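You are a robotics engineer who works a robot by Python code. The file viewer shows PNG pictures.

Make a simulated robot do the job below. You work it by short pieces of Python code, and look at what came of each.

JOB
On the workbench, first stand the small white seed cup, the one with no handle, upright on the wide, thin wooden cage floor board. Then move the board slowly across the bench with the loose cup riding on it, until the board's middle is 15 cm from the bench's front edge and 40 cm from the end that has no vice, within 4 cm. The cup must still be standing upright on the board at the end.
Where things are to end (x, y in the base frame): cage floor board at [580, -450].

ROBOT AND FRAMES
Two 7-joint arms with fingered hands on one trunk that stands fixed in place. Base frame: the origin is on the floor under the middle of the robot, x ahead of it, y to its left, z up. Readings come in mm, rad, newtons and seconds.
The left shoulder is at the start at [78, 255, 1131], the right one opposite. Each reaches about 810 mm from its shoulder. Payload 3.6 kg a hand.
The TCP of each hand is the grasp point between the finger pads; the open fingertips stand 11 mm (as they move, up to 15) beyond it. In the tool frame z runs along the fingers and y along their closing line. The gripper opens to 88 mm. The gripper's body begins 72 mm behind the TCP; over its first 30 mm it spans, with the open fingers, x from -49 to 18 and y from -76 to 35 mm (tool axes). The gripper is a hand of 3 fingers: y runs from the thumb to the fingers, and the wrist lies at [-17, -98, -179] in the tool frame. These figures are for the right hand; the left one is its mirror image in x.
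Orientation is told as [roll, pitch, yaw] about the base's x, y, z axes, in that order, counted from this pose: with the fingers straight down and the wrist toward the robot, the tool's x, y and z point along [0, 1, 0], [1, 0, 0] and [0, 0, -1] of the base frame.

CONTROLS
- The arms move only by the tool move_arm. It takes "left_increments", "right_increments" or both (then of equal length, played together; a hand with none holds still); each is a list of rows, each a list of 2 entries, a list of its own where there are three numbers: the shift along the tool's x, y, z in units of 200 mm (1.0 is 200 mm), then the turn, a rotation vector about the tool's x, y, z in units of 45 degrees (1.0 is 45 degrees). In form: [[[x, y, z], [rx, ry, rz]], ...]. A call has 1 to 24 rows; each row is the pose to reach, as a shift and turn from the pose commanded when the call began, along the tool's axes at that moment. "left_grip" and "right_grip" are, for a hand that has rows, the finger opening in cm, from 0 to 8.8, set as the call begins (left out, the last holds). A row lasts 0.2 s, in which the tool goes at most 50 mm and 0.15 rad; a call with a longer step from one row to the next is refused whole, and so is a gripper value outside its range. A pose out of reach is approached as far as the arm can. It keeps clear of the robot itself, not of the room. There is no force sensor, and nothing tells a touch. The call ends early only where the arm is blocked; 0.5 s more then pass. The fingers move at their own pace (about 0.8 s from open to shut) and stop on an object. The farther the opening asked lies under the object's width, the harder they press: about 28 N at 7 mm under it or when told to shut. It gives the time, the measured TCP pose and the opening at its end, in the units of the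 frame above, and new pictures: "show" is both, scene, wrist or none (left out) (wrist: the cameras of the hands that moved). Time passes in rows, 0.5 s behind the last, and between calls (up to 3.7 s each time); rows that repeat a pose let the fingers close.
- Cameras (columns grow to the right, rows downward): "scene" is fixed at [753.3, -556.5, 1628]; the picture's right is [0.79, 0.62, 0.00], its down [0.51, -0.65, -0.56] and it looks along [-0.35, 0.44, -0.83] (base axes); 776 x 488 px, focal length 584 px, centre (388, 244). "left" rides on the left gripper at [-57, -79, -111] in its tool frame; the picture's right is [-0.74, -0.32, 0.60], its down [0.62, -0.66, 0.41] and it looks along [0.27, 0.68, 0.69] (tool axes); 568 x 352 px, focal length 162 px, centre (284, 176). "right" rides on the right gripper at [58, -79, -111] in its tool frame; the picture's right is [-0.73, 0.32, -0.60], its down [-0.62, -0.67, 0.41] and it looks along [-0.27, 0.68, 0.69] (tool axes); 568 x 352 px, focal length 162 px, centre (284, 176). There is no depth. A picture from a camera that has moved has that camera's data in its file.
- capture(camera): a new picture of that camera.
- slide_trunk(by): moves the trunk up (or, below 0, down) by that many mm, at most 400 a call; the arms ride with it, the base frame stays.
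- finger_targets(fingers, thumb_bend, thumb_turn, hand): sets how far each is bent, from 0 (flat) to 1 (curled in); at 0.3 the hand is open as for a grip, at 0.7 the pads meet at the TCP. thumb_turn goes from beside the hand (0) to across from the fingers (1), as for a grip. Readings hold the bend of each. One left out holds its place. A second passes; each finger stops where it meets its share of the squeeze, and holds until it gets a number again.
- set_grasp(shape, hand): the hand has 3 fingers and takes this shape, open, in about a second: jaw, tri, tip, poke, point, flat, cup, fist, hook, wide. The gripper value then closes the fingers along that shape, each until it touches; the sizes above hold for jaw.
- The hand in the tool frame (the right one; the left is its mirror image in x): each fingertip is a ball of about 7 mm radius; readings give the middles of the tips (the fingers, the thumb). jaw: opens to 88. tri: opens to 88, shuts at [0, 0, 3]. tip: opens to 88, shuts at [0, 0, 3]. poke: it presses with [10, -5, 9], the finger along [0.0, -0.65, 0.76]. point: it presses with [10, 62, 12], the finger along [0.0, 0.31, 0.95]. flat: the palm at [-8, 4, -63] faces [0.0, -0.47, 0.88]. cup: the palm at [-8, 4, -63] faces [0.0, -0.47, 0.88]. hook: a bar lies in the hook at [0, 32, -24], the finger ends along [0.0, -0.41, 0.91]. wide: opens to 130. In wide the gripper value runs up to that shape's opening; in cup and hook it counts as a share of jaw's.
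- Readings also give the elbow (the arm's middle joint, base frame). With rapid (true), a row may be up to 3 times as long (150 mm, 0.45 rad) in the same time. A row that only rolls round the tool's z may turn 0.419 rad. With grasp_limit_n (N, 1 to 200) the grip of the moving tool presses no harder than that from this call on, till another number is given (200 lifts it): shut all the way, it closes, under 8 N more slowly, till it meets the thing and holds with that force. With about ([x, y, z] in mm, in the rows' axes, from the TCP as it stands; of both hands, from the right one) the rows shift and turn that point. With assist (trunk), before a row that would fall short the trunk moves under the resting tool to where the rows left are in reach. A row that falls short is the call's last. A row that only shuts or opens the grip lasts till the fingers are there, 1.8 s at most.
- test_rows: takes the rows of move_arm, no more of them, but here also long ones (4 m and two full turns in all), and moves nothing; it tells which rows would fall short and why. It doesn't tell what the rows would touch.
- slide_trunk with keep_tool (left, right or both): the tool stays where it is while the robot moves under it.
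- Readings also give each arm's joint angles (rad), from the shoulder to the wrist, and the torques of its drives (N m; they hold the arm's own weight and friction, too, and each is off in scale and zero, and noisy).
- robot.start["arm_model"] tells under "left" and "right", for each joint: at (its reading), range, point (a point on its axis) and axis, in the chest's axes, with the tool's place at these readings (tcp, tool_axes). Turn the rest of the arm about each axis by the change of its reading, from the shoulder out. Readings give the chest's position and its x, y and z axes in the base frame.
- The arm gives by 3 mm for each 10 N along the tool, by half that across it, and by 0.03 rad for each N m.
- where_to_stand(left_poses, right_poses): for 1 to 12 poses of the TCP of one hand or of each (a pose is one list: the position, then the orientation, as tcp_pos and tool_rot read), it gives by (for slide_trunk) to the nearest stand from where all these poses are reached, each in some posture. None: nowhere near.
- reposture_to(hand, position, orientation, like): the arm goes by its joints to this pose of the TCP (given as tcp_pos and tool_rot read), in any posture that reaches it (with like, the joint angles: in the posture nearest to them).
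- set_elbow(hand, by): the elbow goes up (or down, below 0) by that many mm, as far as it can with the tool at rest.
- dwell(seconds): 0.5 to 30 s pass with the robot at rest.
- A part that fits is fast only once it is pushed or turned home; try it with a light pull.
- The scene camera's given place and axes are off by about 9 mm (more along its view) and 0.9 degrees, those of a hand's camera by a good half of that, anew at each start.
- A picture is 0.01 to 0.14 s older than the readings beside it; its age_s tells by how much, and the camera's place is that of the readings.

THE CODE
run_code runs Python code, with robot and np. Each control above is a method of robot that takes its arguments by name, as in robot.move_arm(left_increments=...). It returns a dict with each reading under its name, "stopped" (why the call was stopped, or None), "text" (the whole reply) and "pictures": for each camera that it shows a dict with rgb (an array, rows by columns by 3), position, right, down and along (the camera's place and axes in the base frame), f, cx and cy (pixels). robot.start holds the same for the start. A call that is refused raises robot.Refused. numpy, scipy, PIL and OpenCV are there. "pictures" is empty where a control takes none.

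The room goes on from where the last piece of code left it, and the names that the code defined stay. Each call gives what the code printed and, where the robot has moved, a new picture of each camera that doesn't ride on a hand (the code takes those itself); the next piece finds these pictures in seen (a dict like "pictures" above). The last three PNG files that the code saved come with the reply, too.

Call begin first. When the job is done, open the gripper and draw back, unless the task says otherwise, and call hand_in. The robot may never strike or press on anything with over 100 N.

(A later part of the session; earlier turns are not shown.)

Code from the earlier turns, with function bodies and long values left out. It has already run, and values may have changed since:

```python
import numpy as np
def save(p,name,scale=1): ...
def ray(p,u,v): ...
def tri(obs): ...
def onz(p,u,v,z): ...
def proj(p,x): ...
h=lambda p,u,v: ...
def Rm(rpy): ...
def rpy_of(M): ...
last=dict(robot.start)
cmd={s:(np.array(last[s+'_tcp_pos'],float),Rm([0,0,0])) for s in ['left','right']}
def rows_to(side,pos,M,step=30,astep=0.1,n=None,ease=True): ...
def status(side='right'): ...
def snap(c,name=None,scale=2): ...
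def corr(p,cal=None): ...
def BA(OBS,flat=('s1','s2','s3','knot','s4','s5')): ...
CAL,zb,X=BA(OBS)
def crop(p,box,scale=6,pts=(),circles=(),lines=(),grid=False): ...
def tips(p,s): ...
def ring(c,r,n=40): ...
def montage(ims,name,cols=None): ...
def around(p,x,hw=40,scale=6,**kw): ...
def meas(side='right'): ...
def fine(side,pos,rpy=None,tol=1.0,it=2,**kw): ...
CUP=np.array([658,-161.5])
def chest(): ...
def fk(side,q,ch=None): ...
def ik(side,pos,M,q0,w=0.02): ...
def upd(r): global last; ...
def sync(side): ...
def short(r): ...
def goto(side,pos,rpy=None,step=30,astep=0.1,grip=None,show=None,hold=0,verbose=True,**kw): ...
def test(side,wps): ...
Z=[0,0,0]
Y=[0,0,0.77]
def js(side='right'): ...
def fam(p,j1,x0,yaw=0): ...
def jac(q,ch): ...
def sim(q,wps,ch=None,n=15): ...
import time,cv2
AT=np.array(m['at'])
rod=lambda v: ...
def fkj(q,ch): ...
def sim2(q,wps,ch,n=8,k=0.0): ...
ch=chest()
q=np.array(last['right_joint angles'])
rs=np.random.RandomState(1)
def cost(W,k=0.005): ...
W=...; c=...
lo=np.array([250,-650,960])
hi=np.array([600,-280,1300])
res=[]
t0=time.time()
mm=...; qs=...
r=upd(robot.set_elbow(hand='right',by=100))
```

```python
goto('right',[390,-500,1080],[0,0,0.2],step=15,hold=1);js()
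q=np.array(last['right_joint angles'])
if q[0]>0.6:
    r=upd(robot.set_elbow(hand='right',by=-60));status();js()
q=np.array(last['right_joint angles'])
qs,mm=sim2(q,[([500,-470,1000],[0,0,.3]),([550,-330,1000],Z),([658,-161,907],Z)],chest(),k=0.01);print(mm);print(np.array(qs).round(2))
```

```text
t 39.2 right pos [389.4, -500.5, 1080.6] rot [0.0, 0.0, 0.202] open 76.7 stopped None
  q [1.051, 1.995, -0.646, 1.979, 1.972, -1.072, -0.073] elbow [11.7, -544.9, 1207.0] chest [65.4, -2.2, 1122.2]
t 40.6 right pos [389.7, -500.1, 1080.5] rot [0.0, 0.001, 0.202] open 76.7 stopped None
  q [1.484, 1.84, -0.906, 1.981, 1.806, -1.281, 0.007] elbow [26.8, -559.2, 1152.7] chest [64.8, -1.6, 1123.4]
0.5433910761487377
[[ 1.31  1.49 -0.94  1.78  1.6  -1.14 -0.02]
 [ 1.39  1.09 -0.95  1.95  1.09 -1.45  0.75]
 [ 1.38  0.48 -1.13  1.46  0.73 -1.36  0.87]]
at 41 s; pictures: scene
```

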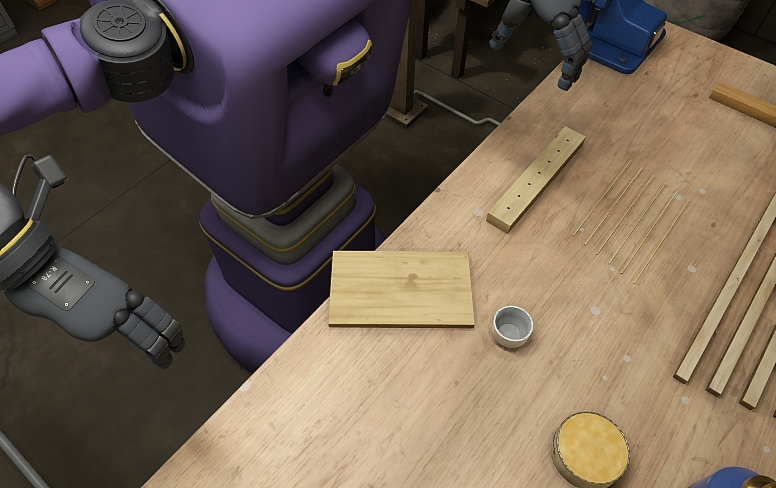

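```python
goto('right',[500,-470,1020],[0,0,.3],step=20,hold=0);js()
goto('right',[560,-320,1010],Z,step=20,hold=2);js()
test('right',[([658,-161.5,970],Z),([658,-161.5,905],Z),([658,-161.5,950],Z),([501,-200,950],Z),([501,-200,915],Z),([501,-200,990],Z),([460,-110,990],Y),([460,-110,893],Y),([554,-385,893],Y),([540,-365,1000],Y)])
```

```text
t 42.4 right pos [499.6, -470.9, 1019.5] rot [0.002, 0.006, 0.295] open 76.7 stopped None
  q [1.375, 1.48, -0.927, 1.772, 1.604, -1.218, -0.009] elbow [136.4, -561.6, 1119.0] chest [65.3, -1.6, 1123.3]
t 44.8 right pos [560.0, -320.8, 1009.6] rot [-0.001, 0.003, 0.003] open 76.7 stopped None
  q [1.506, 1.066, -1.044, 1.922, 1.119, -1.457, 0.768] elbow [256.0, -515.4, 1095.4] chest [65.9, -1.5, 1122.2]
every row is in reach
right fingertips at the last pose, as now bent (base frame): [[566.0, -326.0, 997.0], [580.0, -340.0, 997.0], [506.0, -398.0, 998.0]]
at 45 s; pictures: scene
```

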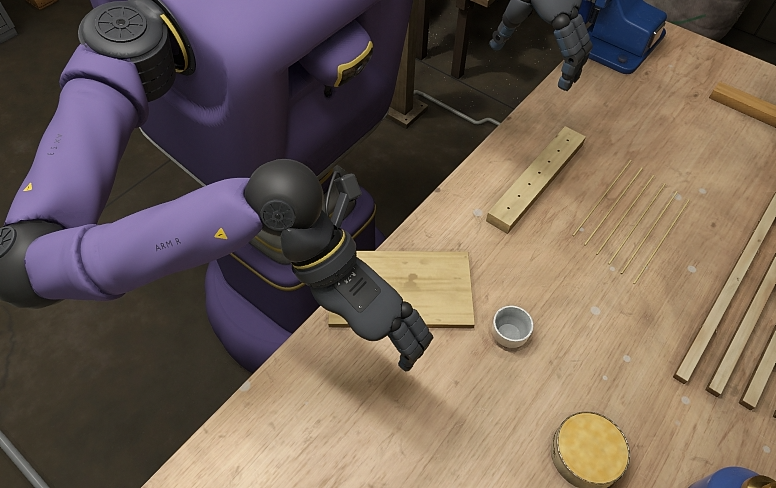

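```python
goto('right',[*CUP,975],Z,step=20,hold=1);js()
goto('right',[*CUP,940],Z,step=10,hold=3);js()
p=snap('right','r.png');s=snap('scene');l=snap('left')
c=np.array([*CUP,915.4])
montage([around(k,c,60,4,lines=[ring(c,26)],circles=[(t,7) for t in tips(k,'right')]) for k in [p,s,l]],'m.png')
```

```text
t 47.4 right pos [658.1, -160.7, 975.8] rot [-0.001, 0.003, 0.005] open 76.7 stopped None
  q [1.557, 0.501, -1.176, 1.48, 0.88, -1.449, 0.873] elbow [369.7, -379.9, 1080.9] chest [67.4, -1.1, 1122.8]
t 48.8 right pos [659.4, -160.4, 939.9] rot [-0.001, 0.003, 0.005] open 76.7 stopped None
  q [1.492, 0.508, -1.194, 1.487, 0.831, -1.395, 0.892] elbow [364.2, -382.6, 1064.4] chest [67.5, -1.0, 1122.7]
at 49 s; pictures: scene, r.png, m.png
```

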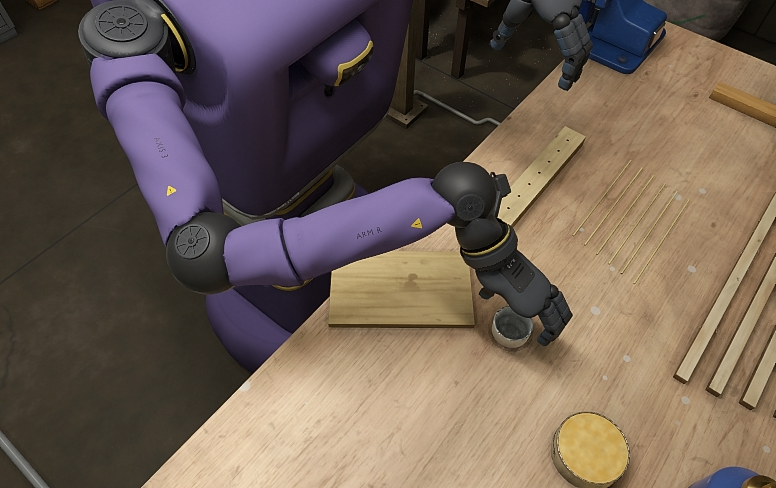

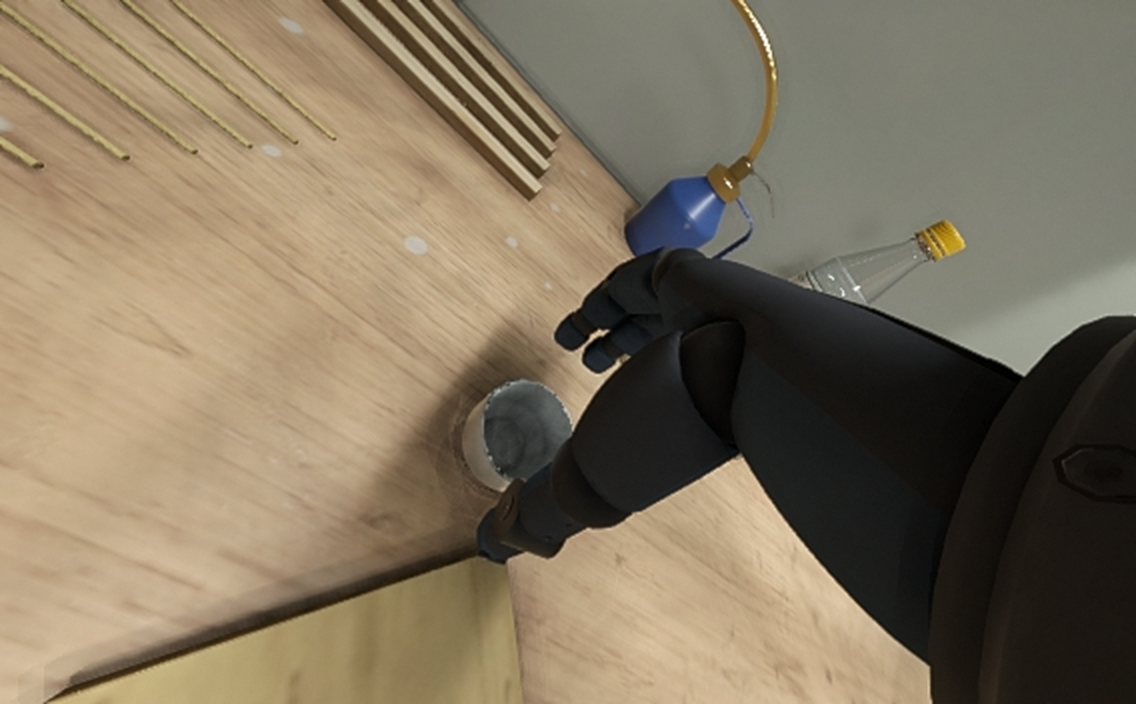

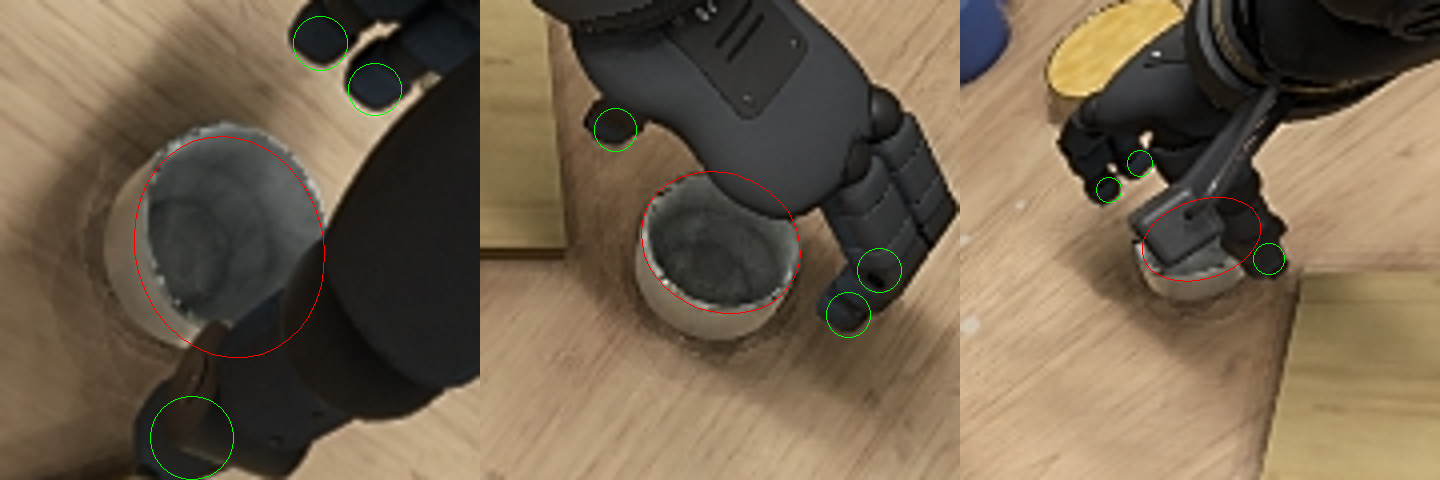

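```python
goto('right',[*CUP,907],Z,step=6,hold=3);js()
p=snap('right','r.png');s=snap('scene');l=snap('left')
montage([around(k,c,60,4,lines=[ring(c,26)],circles=[(t,7) for t in tips(k,'right')]) for k in [p,s,l]],'m.png')
```

```text
t 50.7 right pos [658.7, -160.9, 907.5] rot [-0.001, 0.003, 0.005] open 76.7 stopped None
  q [1.45, 0.515, -1.234, 1.482, 0.799, -1.332, 0.918] elbow [357.5, -386.1, 1050.5] chest [67.6, -1.0, 1122.4]
at 51 s; pictures: scene, r.png, m.png
```

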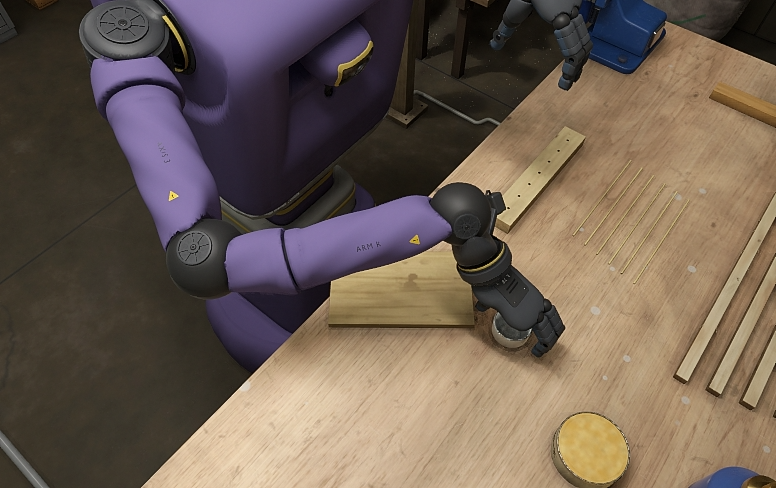

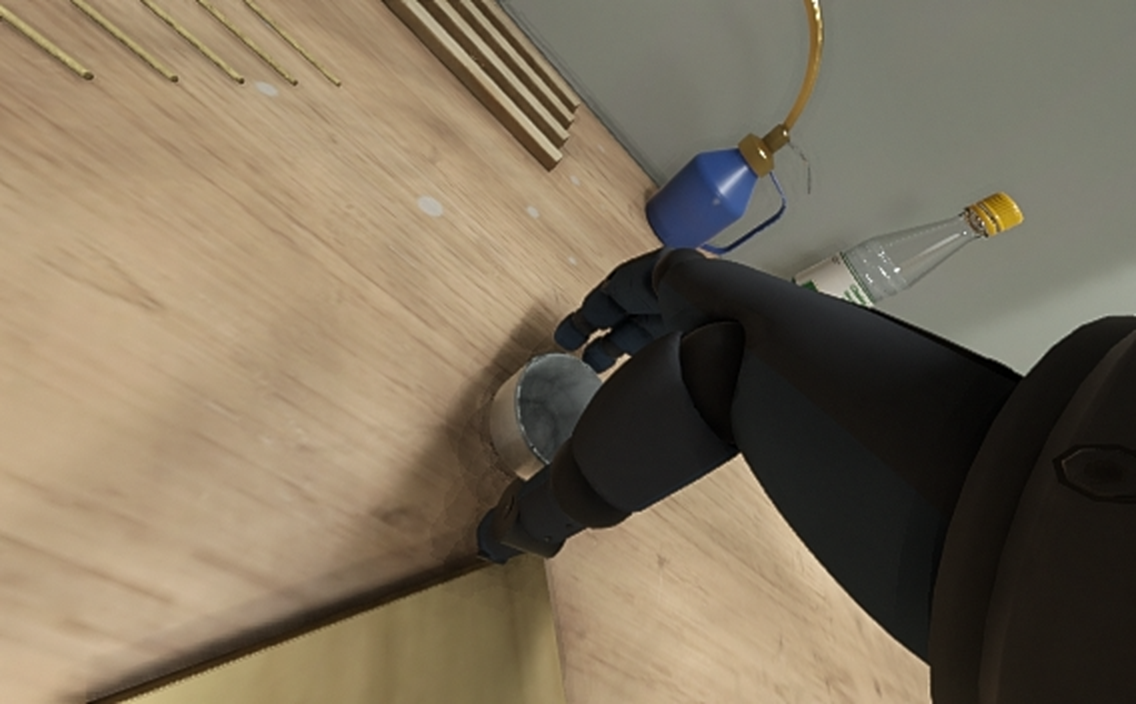

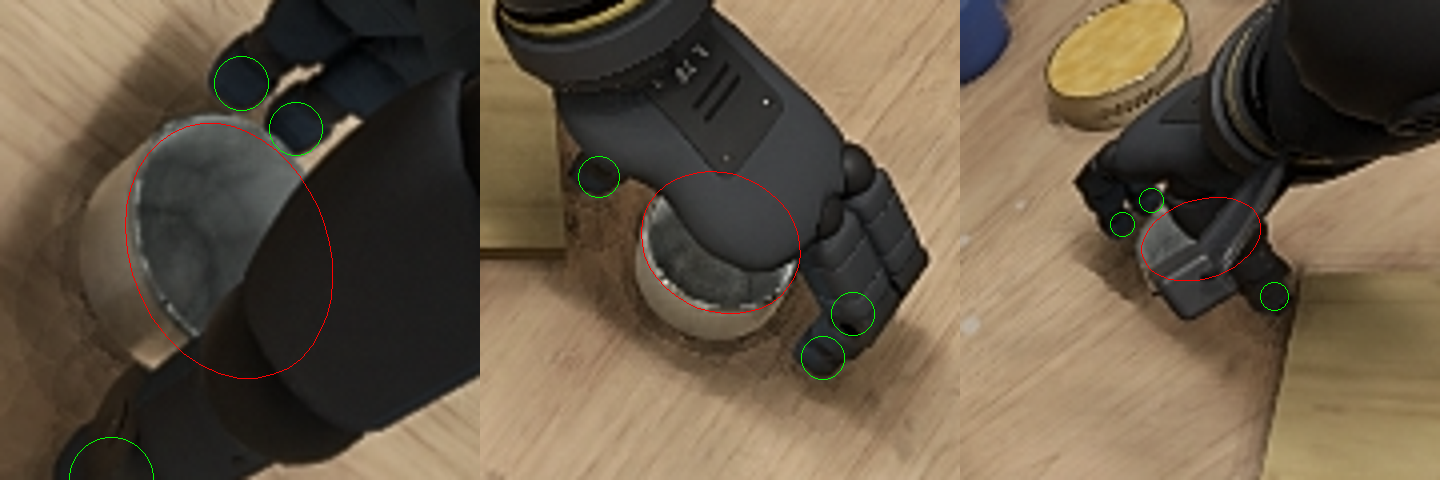

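```python
def grip(side,g,n=4,**kw):
    r=upd(robot.move_arm(**{side+'_increments':[[[0,0,0],[0,0,0]]]*n,side+'_grip':g},**kw));status(side);print('  tips',last[side+'_fingertips']);return r
r=grip('right',0,n=5,grasp_limit_n=10)
zg=meas()[2];print(r['text'].split('right_elbow')[1]);print(last['right_joint torques'])
p=snap('right','r.png');s=snap('scene');l=snap('left')
montage([around(k,c,60,4,lines=[ring(c,26)],circles=[(t,7) for t in tips(k,'right')]) for k in [p,s,l]],'m.png')
```

```text
t 53.3 right pos [658.7, -160.9, 907.5] rot [-0.001, 0.003, 0.005] open 43.6 stopped None
  tips [[10.7, 28.7, 2.7], [-10.5, 28.9, 2.2], [-0.1, -31.0, 2.3]]
: [357.5, -386.1, 1050.5]
right joints allow a turn about the tool's z of: [1.571, -1.571]
trunk travel left (down, up): [-264.0, 493.0]
chest position: [67.6, -1.0, 1122.4]
chest axes: [[0.9863, 0.0001, -0.1647], [0.0, 1.0, 0.0004], [0.1647, -0.0004, 0.9863]]
[15.48, 0.27, 6.86, 1.17, -0.34, 0.28, 0.16]
at 53 s; pictures: scene, r.png, m.png
```

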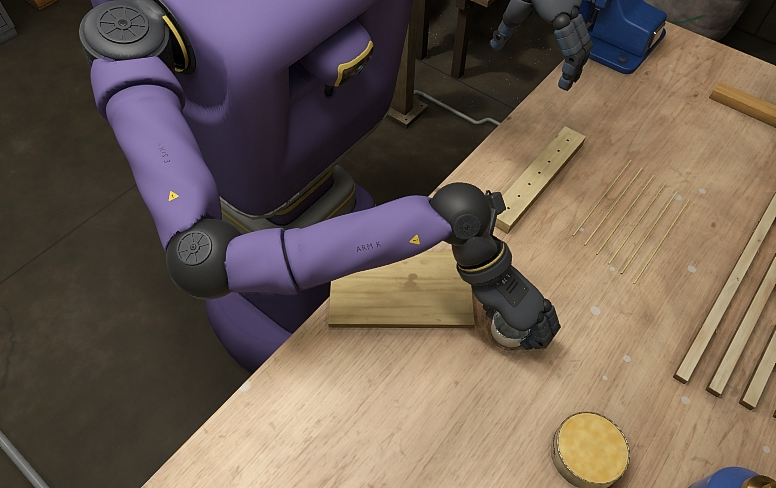

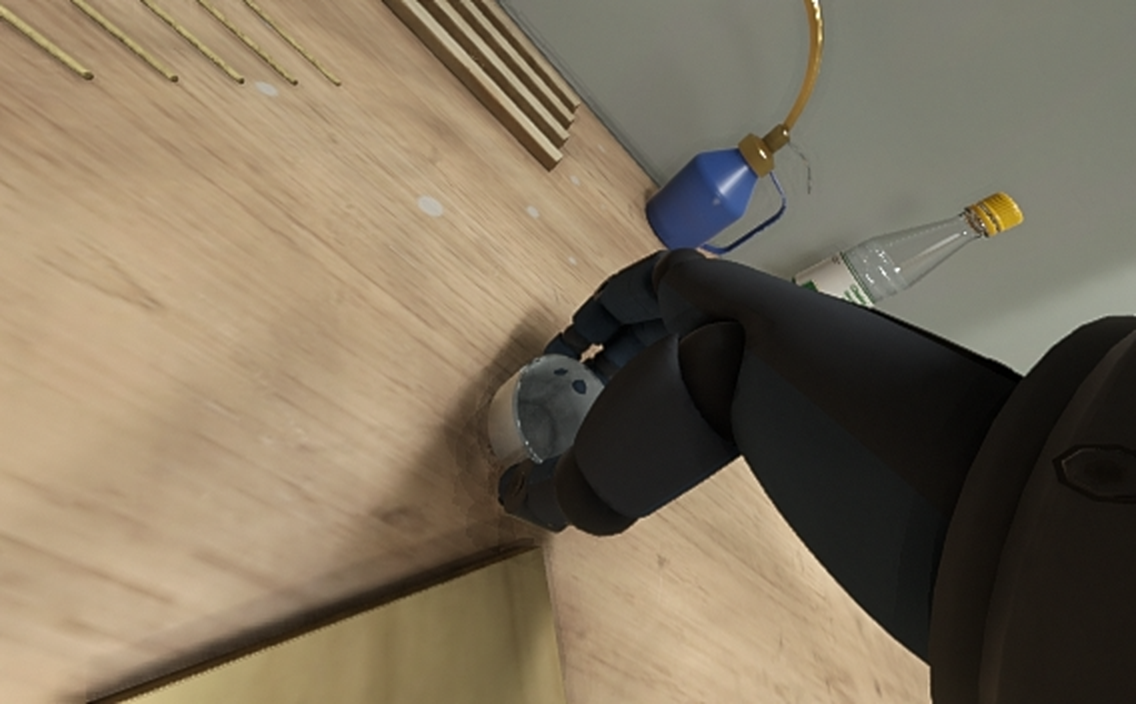

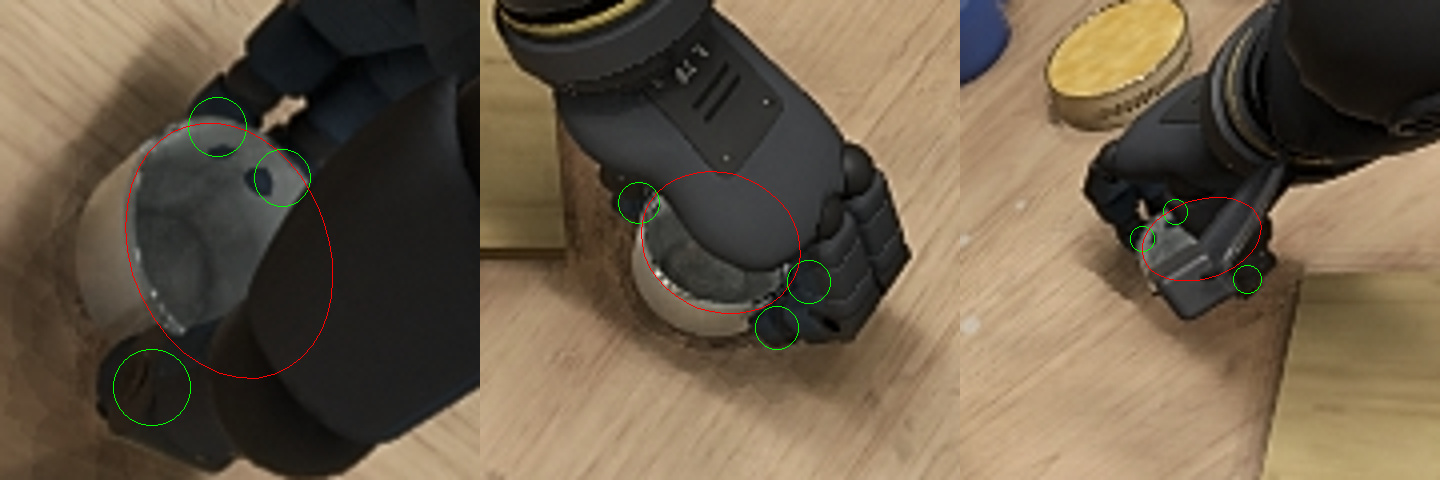

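```python
goto('right',[*CUP,950],Z,step=6,hold=1)
p1=snap('right')
BC=np.mean([X[k] for k in 'ABCD'],0);print(BC)
goto('right',[BC[0]+1,BC[1],950],Z,step=12,hold=2);js()
p=snap('right','r.png');s=snap('scene');l=snap('left')
t=meas()+[-1,0,9]
montage([around(k,t,60,4,lines=[ring(t,25.5),ring(t-[0,0,35],20)],circles=[(tt,7) for tt in tips(k,'right')]) for k in [p,s,l]],'m.png')
print(last['right_fingertips'])
```

```text
t 55.4 right pos [657.4, -160.5, 950.6] rot [-0.001, 0.003, 0.005] open 43.5 stopped None
[ 501.02557593 -199.55920221  892.57917763]
t 58.7 right pos [502.2, -198.7, 951.4] rot [-0.001, 0.003, 0.005] open 43.5 stopped None
  q [1.414, 0.874, -1.159, 2.215, 0.887, -1.606, 1.196] elbow [297.1, -476.5, 1061.5] chest [67.1, -1.2, 1122.8]
[[10.2, 28.1, 3.1], [-9.8, 28.3, 3.0], [-0.1, -31.0, 2.3]]
at 59 s; pictures: scene, r.png, m.png
```

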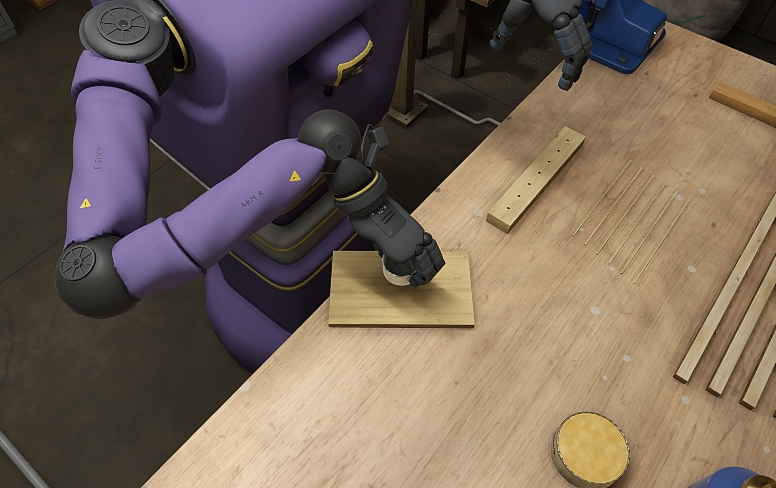

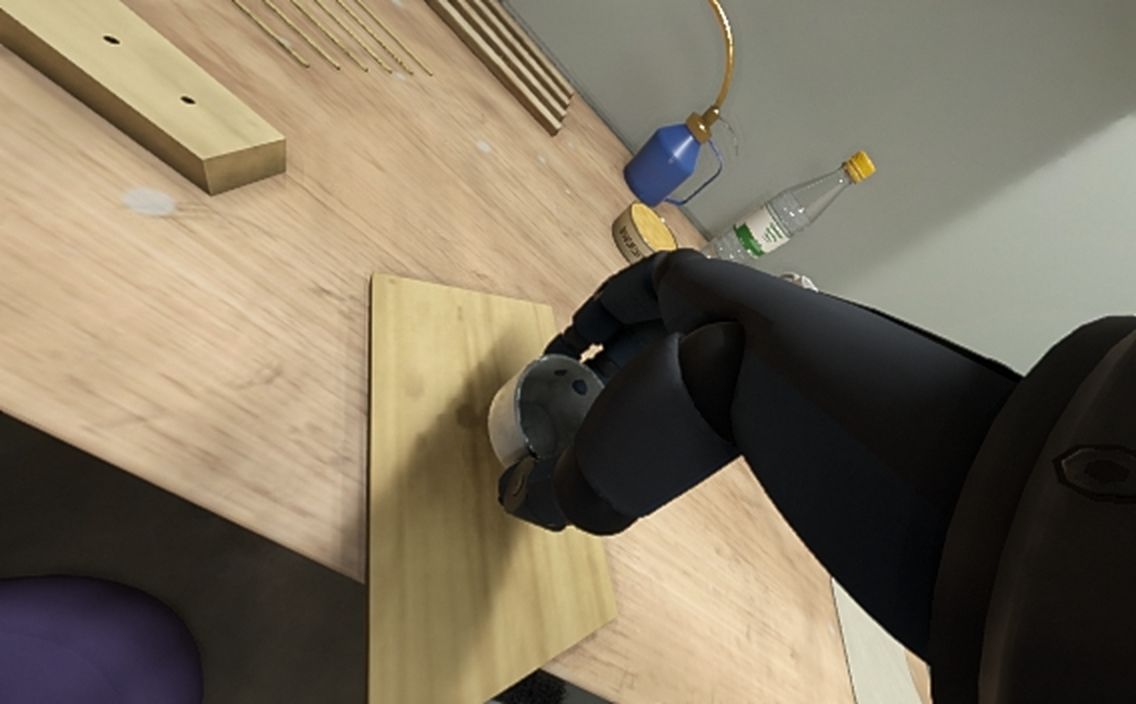

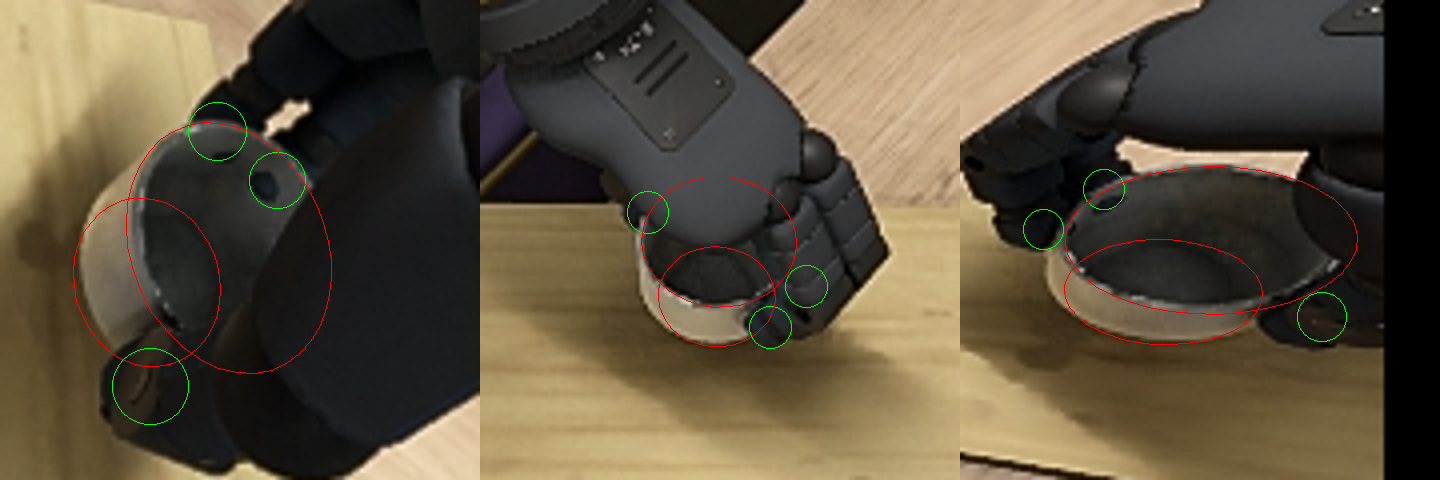

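```python
xy=[BC[0]+1,BC[1]]
goto('right',[*xy,924],step=5,hold=2,verbose=False)
def rd(): print(cmd['right'][0][2].round(1),last['right_tcp_pos'],last['right_tool_rot'],last['right_opening'],last['right_joint torques'],np.array(last['right_fingertips'])[:,2])
rd()
for z in [922,920.5,919,917.5,916]:
    goto('right',[*xy,z],step=5,hold=1,verbose=False);rd()
p=snap('right','r.png');s=snap('scene');l=snap('left')
t=meas()+[-1,0,9]
montage([around(k,t,60,4,lines=[ring(t,25.5)]) for k in [p,s,l]],'m.png')
```

```text
924.0 [501.5, -200.7, 924.6] [-0.001, 0.003, 0.005] 43.5 [11.19, 1.74, 6.33, 0.62, -0.44, 0.19, 0.14] [3.1 3.  2.3]
922.0 [502.8, -200.4, 922.1] [-0.001, 0.003, 0.005] 43.5 [11.41, 1.96, 6.68, 0.71, -0.42, 0.13, 0.13] [3.1 3.  2.3]
920.5 [501.4, -200.3, 920.9] [-0.001, 0.003, 0.005] 43.3 [11.06, 1.19, 6.38, 0.65, -0.48, 0.2, 0.14] [3.1 3.  2.3]
919.0 [501.7, -198.4, 919.3] [-0.001, 0.003, 0.005] 43.3 [11.05, 1.88, 6.6, 0.7, -0.37, 0.26, 0.12] [3.1 3.  2.3]
917.5 [502.2, -199.0, 918.1] [-0.001, 0.003, 0.005] 43.5 [10.66, 1.01, 5.82, 0.71, -0.29, 0.09, 0.13] [3.1 3.  2.3]
916.0 [502.2, -198.6, 917.8] [-0.001, 0.001, 0.005] 43.7 [10.18, 1.03, 5.49, 0.58, -0.07, 0.17, 0.06] [3.1 3.  2.3]
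at 64 s; pictures: scene, r.png, m.png
```

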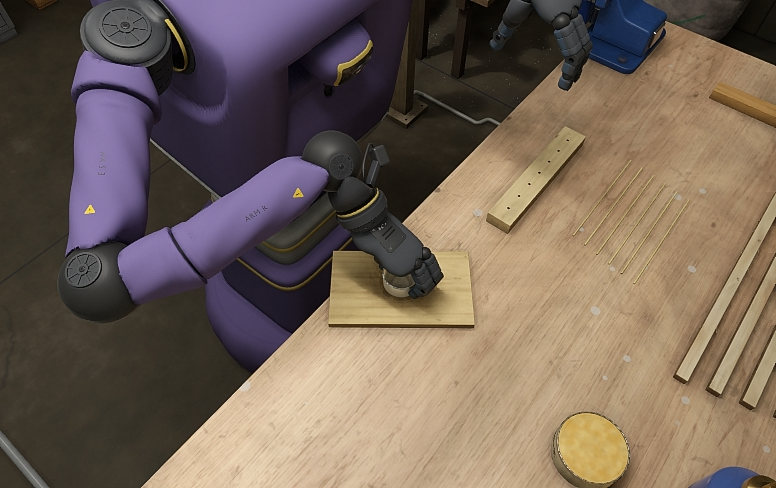

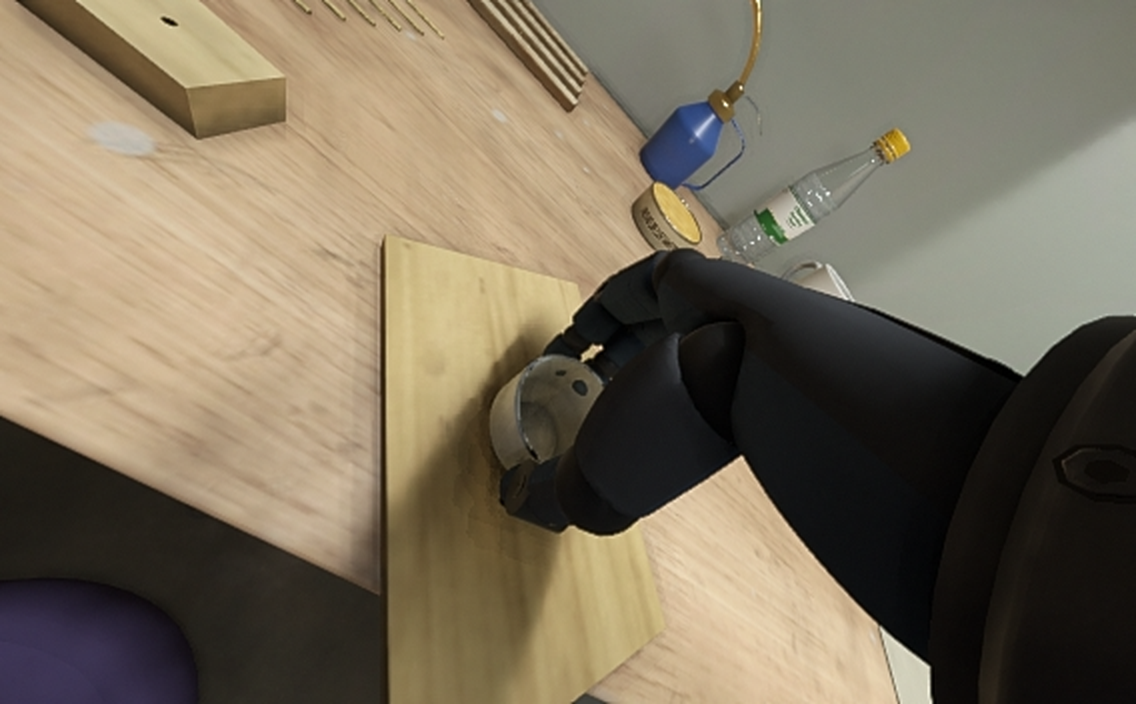

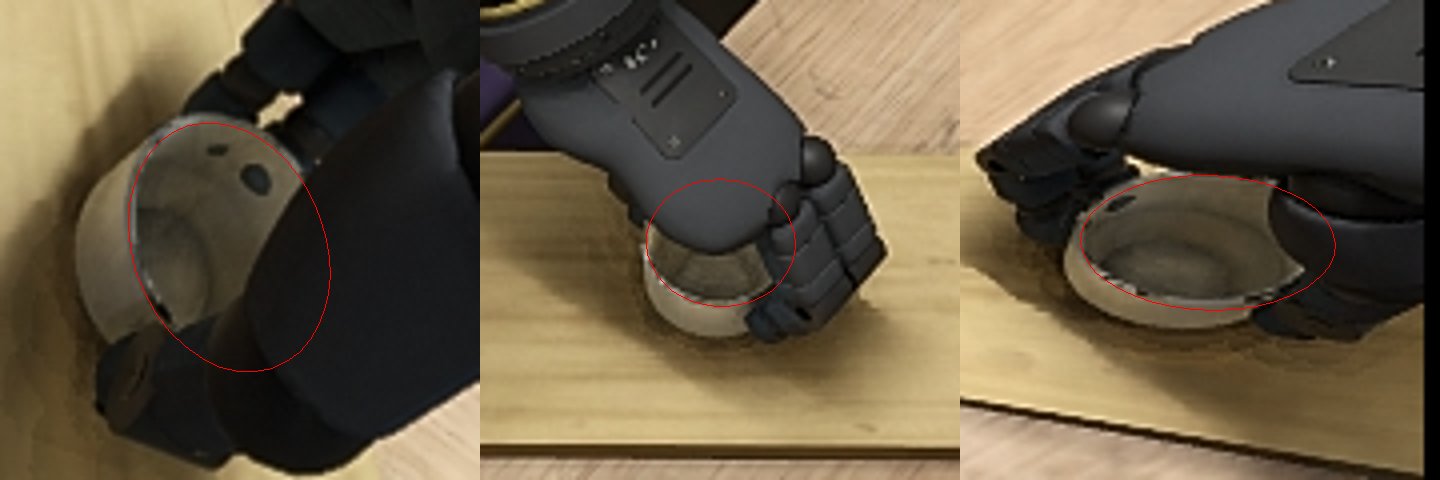

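```python
goto('right',[*xy,917],step=5,hold=0,verbose=False)
grip('right',6.0,n=3)
grip('right',8.0,n=3)
goto('right',[*xy,990],step=8,hold=2);js()
p=snap('right','r.png');s=snap('scene');l=snap('left','l.png')
```

```text
t 65.4 right pos [501.2, -199.2, 916.8] rot [-0.001, 0.003, 0.005] open 60.6 stopped None
  tips [[10.8, 38.2, 3.0], [-10.3, 36.9, 3.6], [0.4, -38.6, 2.9]]
t 66.6 right pos [501.2, -199.1, 916.9] rot [-0.001, 0.003, 0.005] open 78.2 stopped None
  tips [[10.2, 46.7, 2.7], [-9.8, 47.6, 2.8], [-0.1, -47.7, 2.0]]
t 69.3 right pos [502.7, -197.8, 990.8] rot [-0.001, 0.003, 0.005] open 78.2 stopped None
  q [1.491, 0.85, -1.107, 2.196, 0.983, -1.676, 1.175] elbow [300.4, -472.2, 1082.3] chest [65.9, -0.7, 1123.0]
at 69 s; pictures: scene, r.png, l.png
```

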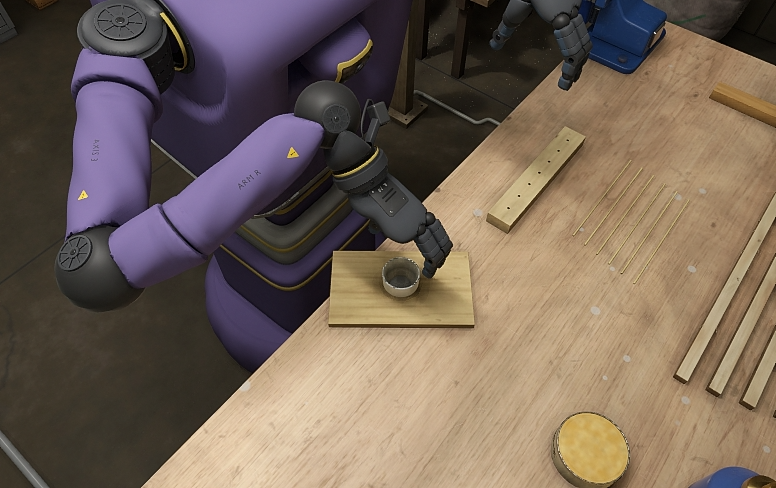

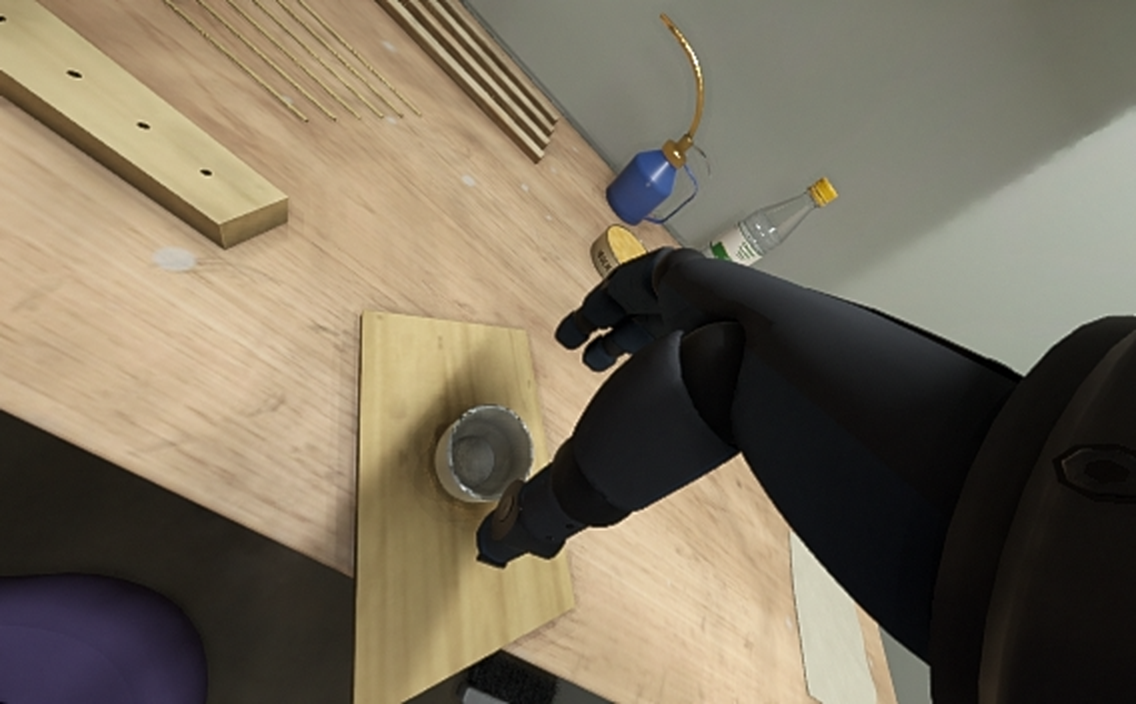

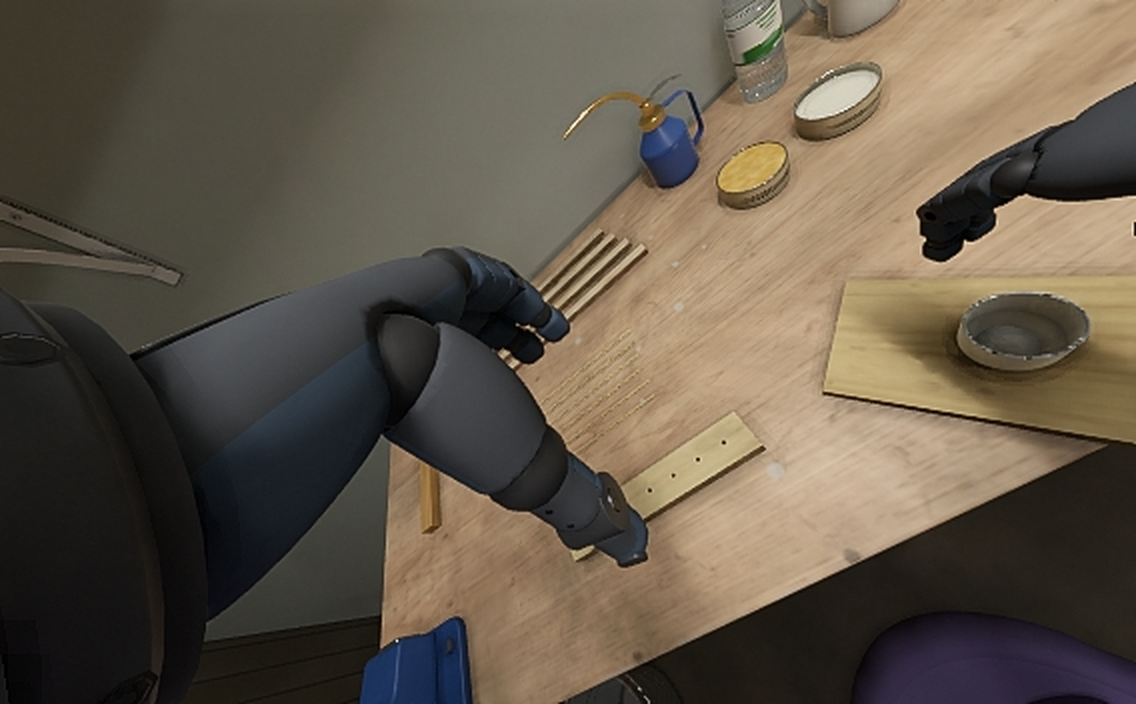

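```python
u=(X['B']-X['A']+X['C']-X['D'])[:2];u/=np.linalg.norm(u);n=np.array([u[1],-u[0]])
psi=np.arctan2(u[1],u[0])+np.arctan2(9.8,95.3);YP=[0,0,psi]
E=(X['A']+X['B'])[:2]/2+20*u
Tc=E-12*n;T0=Tc-16*n+4*u
print(u,psi,Tc,T0)
goto('right',[*T0,975],YP,step=15,astep=0.07,hold=1);js()
goto('right',[*T0,925],YP,step=8,hold=1)
goto('right',[*T0,900],YP,step=5,hold=2);js()
p=snap('right','r.png');s=snap('scene');l=snap('left','l.png')
```

```text
[0.78103603 0.62448596] 0.7769461738874043 [ 471.91716371 -131.58907005] [ 465.04953248 -116.59454967]
t 72.7 right pos [465.2, -116.1, 975.3] rot [0.004, -0.002, 0.78] open 78.2 stopped None
  q [1.426, 0.78, -1.091, 2.183, 1.203, -1.349, 0.546] elbow [314.3, -455.2, 1060.2] chest [66.0, -0.6, 1123.0]
t 74.5 right pos [464.9, -117.4, 924.0] rot [0.006, -0.002, 0.78] open 78.2 stopped None
t 76.0 right pos [463.9, -116.3, 900.0] rot [0.004, -0.002, 0.78] open 78.2 stopped None
  q [1.29, 0.812, -1.192, 2.189, 1.026, -1.213, 0.541] elbow [298.0, -462.0, 1032.6] chest [66.8, 0.4, 1120.8]
at 76 s; pictures: scene, r.png, l.png
```

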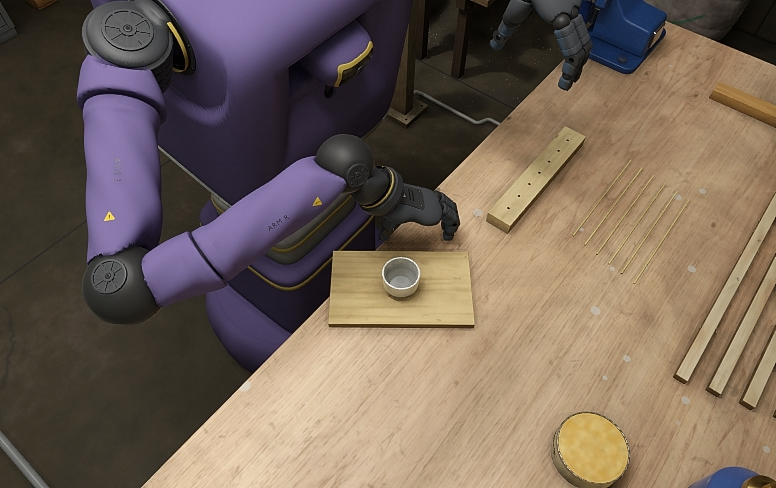

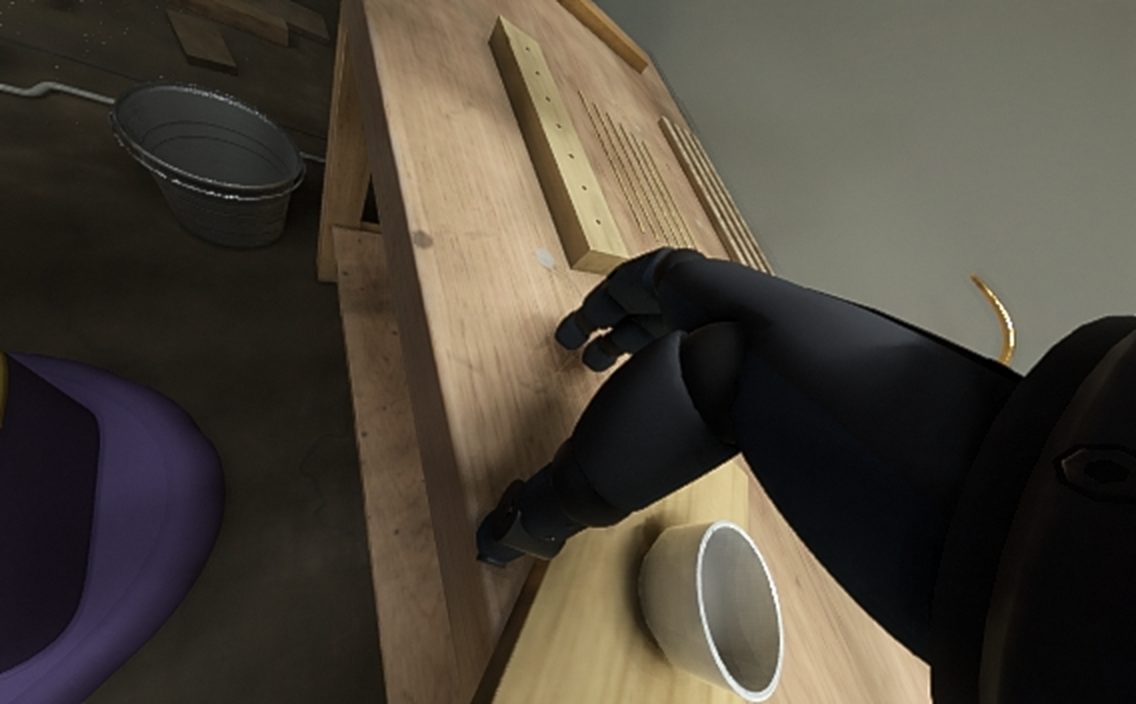

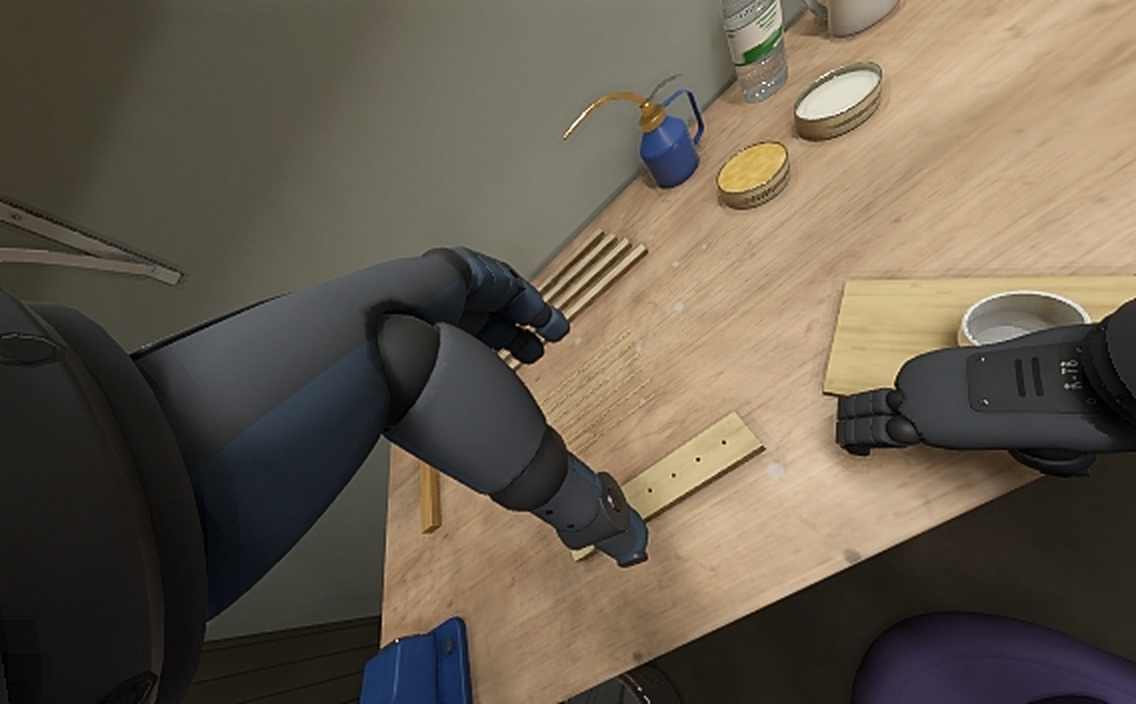

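```python
rd()
for z in np.arange(897,886,-1.5):
    goto('right',[*T0,z],step=5,hold=1,verbose=False);rd()
    if meas()[2]-z>1.2: break
```

```text
900.0 [463.9, -116.3, 900.0] [0.004, -0.002, 0.78] 78.2 [11.52, 1.64, 6.47, 1.24, -0.15, 0.33, 0.1] [2.7 2.8 2. ]
897.0 [465.0, -115.9, 896.3] [0.004, 0.0, 0.78] 78.2 [11.0, 1.15, 6.52, 0.93, -0.21, 0.43, 0.09] [2.7 2.8 2. ]
895.5 [465.0, -116.1, 894.9] [0.004, 0.0, 0.78] 78.2 [10.98, 1.0, 6.11, 1.12, -0.19, 0.41, 0.13] [2.7 2.8 2. ]
894.0 [465.4, -117.5, 895.0] [0.004, -0.002, 0.78] 78.2 [10.81, 1.74, 6.42, 1.11, -0.21, 0.4, 0.08] [2.7 2.8 2. ]
892.5 [464.8, -116.2, 892.7] [0.004, 0.0, 0.78] 78.2 [10.69, 0.94, 6.41, 1.25, -0.21, 0.4, 0.08] [2.7 2.8 2. ]
891.0 [465.3, -117.1, 890.8] [0.004, -0.002, 0.78] 78.2 [11.07, 1.77, 6.32, 1.32, -0.22, 0.44, 0.11] [2.7 2.8 2. ]
889.5 [465.8, -117.3, 890.7] [0.004, -0.002, 0.78] 78.2 [10.41, 1.74, 6.15, 1.31, -0.17, 0.34, 0.13] [2.7 2.8 2. ]
at 79 s; pictures: scene
```

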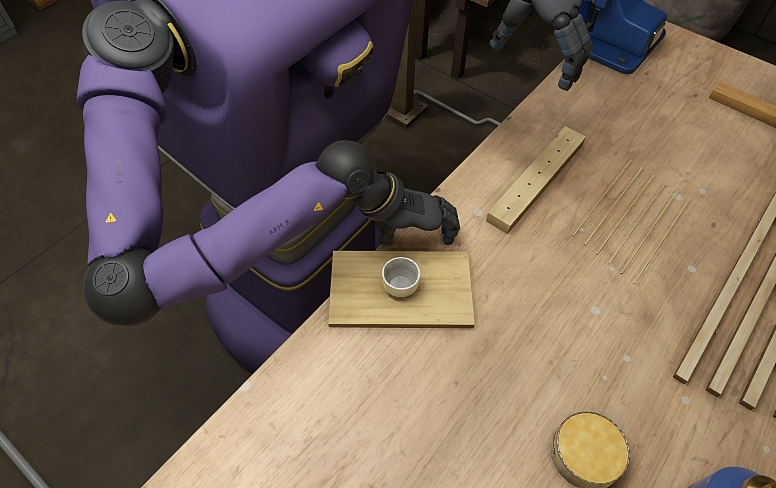

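```python
goto('right',[*T0,888],step=5,hold=1,verbose=False);rd()
if meas()[2]-888<1.5:
    goto('right',[*T0,886.5],step=5,hold=1,verbose=False);rd()
zt=meas()[2]
goto('right',[*T0,zt+2.5],step=5,hold=1,verbose=False);rd()
```

```text
888.0 [466.2, -116.9, 890.2] [0.004, -0.008, 0.781] 77.8 [9.32, 1.97, 5.01, 1.29, -0.05, 0.08, 0.11] [2.7 2.8 2. ]
892.7 [464.5, -116.9, 892.1] [0.004, -0.001, 0.78] 78.2 [11.69, 0.74, 6.33, 0.83, -0.13, 0.35, 0.09] [2.7 2.8 2. ]
at 80 s; pictures: scene
```

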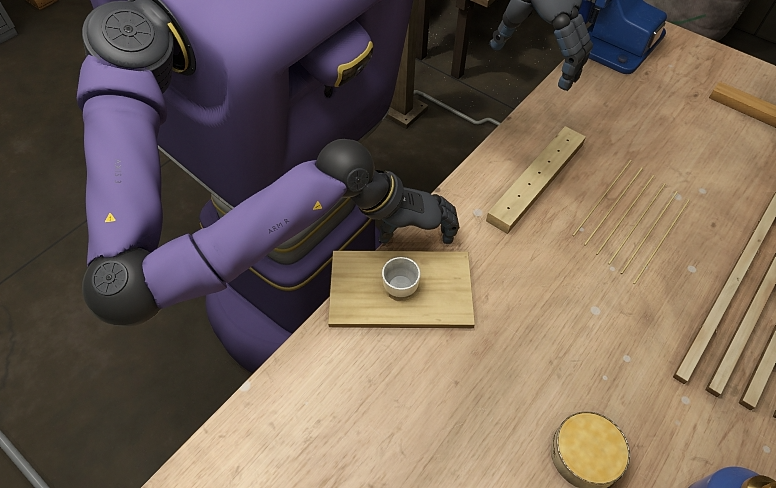

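```python
GOAL=np.array([580,-450.]);zp=892.7
dv=GOAL-BC[:2];Ltot=np.linalg.norm(dv);dv/=Ltot
s0=16/(dv@n);print(Ltot,dv,s0)
def outline(c,ang=0,z=891.5):
    a=np.arctan2(u[1],u[0])+ang;uu=np.array([np.cos(a),np.sin(a)]);nn=np.array([uu[1],-uu[0]])
    return [np.r_[c+i*99*uu+j*59.3*nn,z] for i,j in [(-1,-1),(1,-1),(1,1),(-1,1),(-1,-1)]]
def look(cexp):
    p=snap('right','r.png');s=snap('scene');l=snap('left')
    around(s,np.r_[cexp,891],130,4,lines=[outline(cexp),ring(np.r_[cexp,926],26)],pts=[np.r_[GOAL,891.5]]).save('m.png')
    return p,s,l
goto('right',[*(T0+dv*45),zp],step=3,hold=1);rd()
p,s,l=look(BC[:2]+dv*(45-s0))
```

```text
262.59770154379726 [ 0.30074301 -0.95370522] 17.154719711995636
t 84.1 right pos [479.1, -159.2, 893.1] rot [0.004, -0.001, 0.78] open 78.8 stopped None
892.7 [479.1, -159.2, 893.1] [0.004, -0.001, 0.78] 78.8 [10.94, 2.51, 6.57, 1.0, -0.12, 0.33, 0.09] [2.7 2.8 2.7]
at 84 s; pictures: scene, r.png, m.png
```

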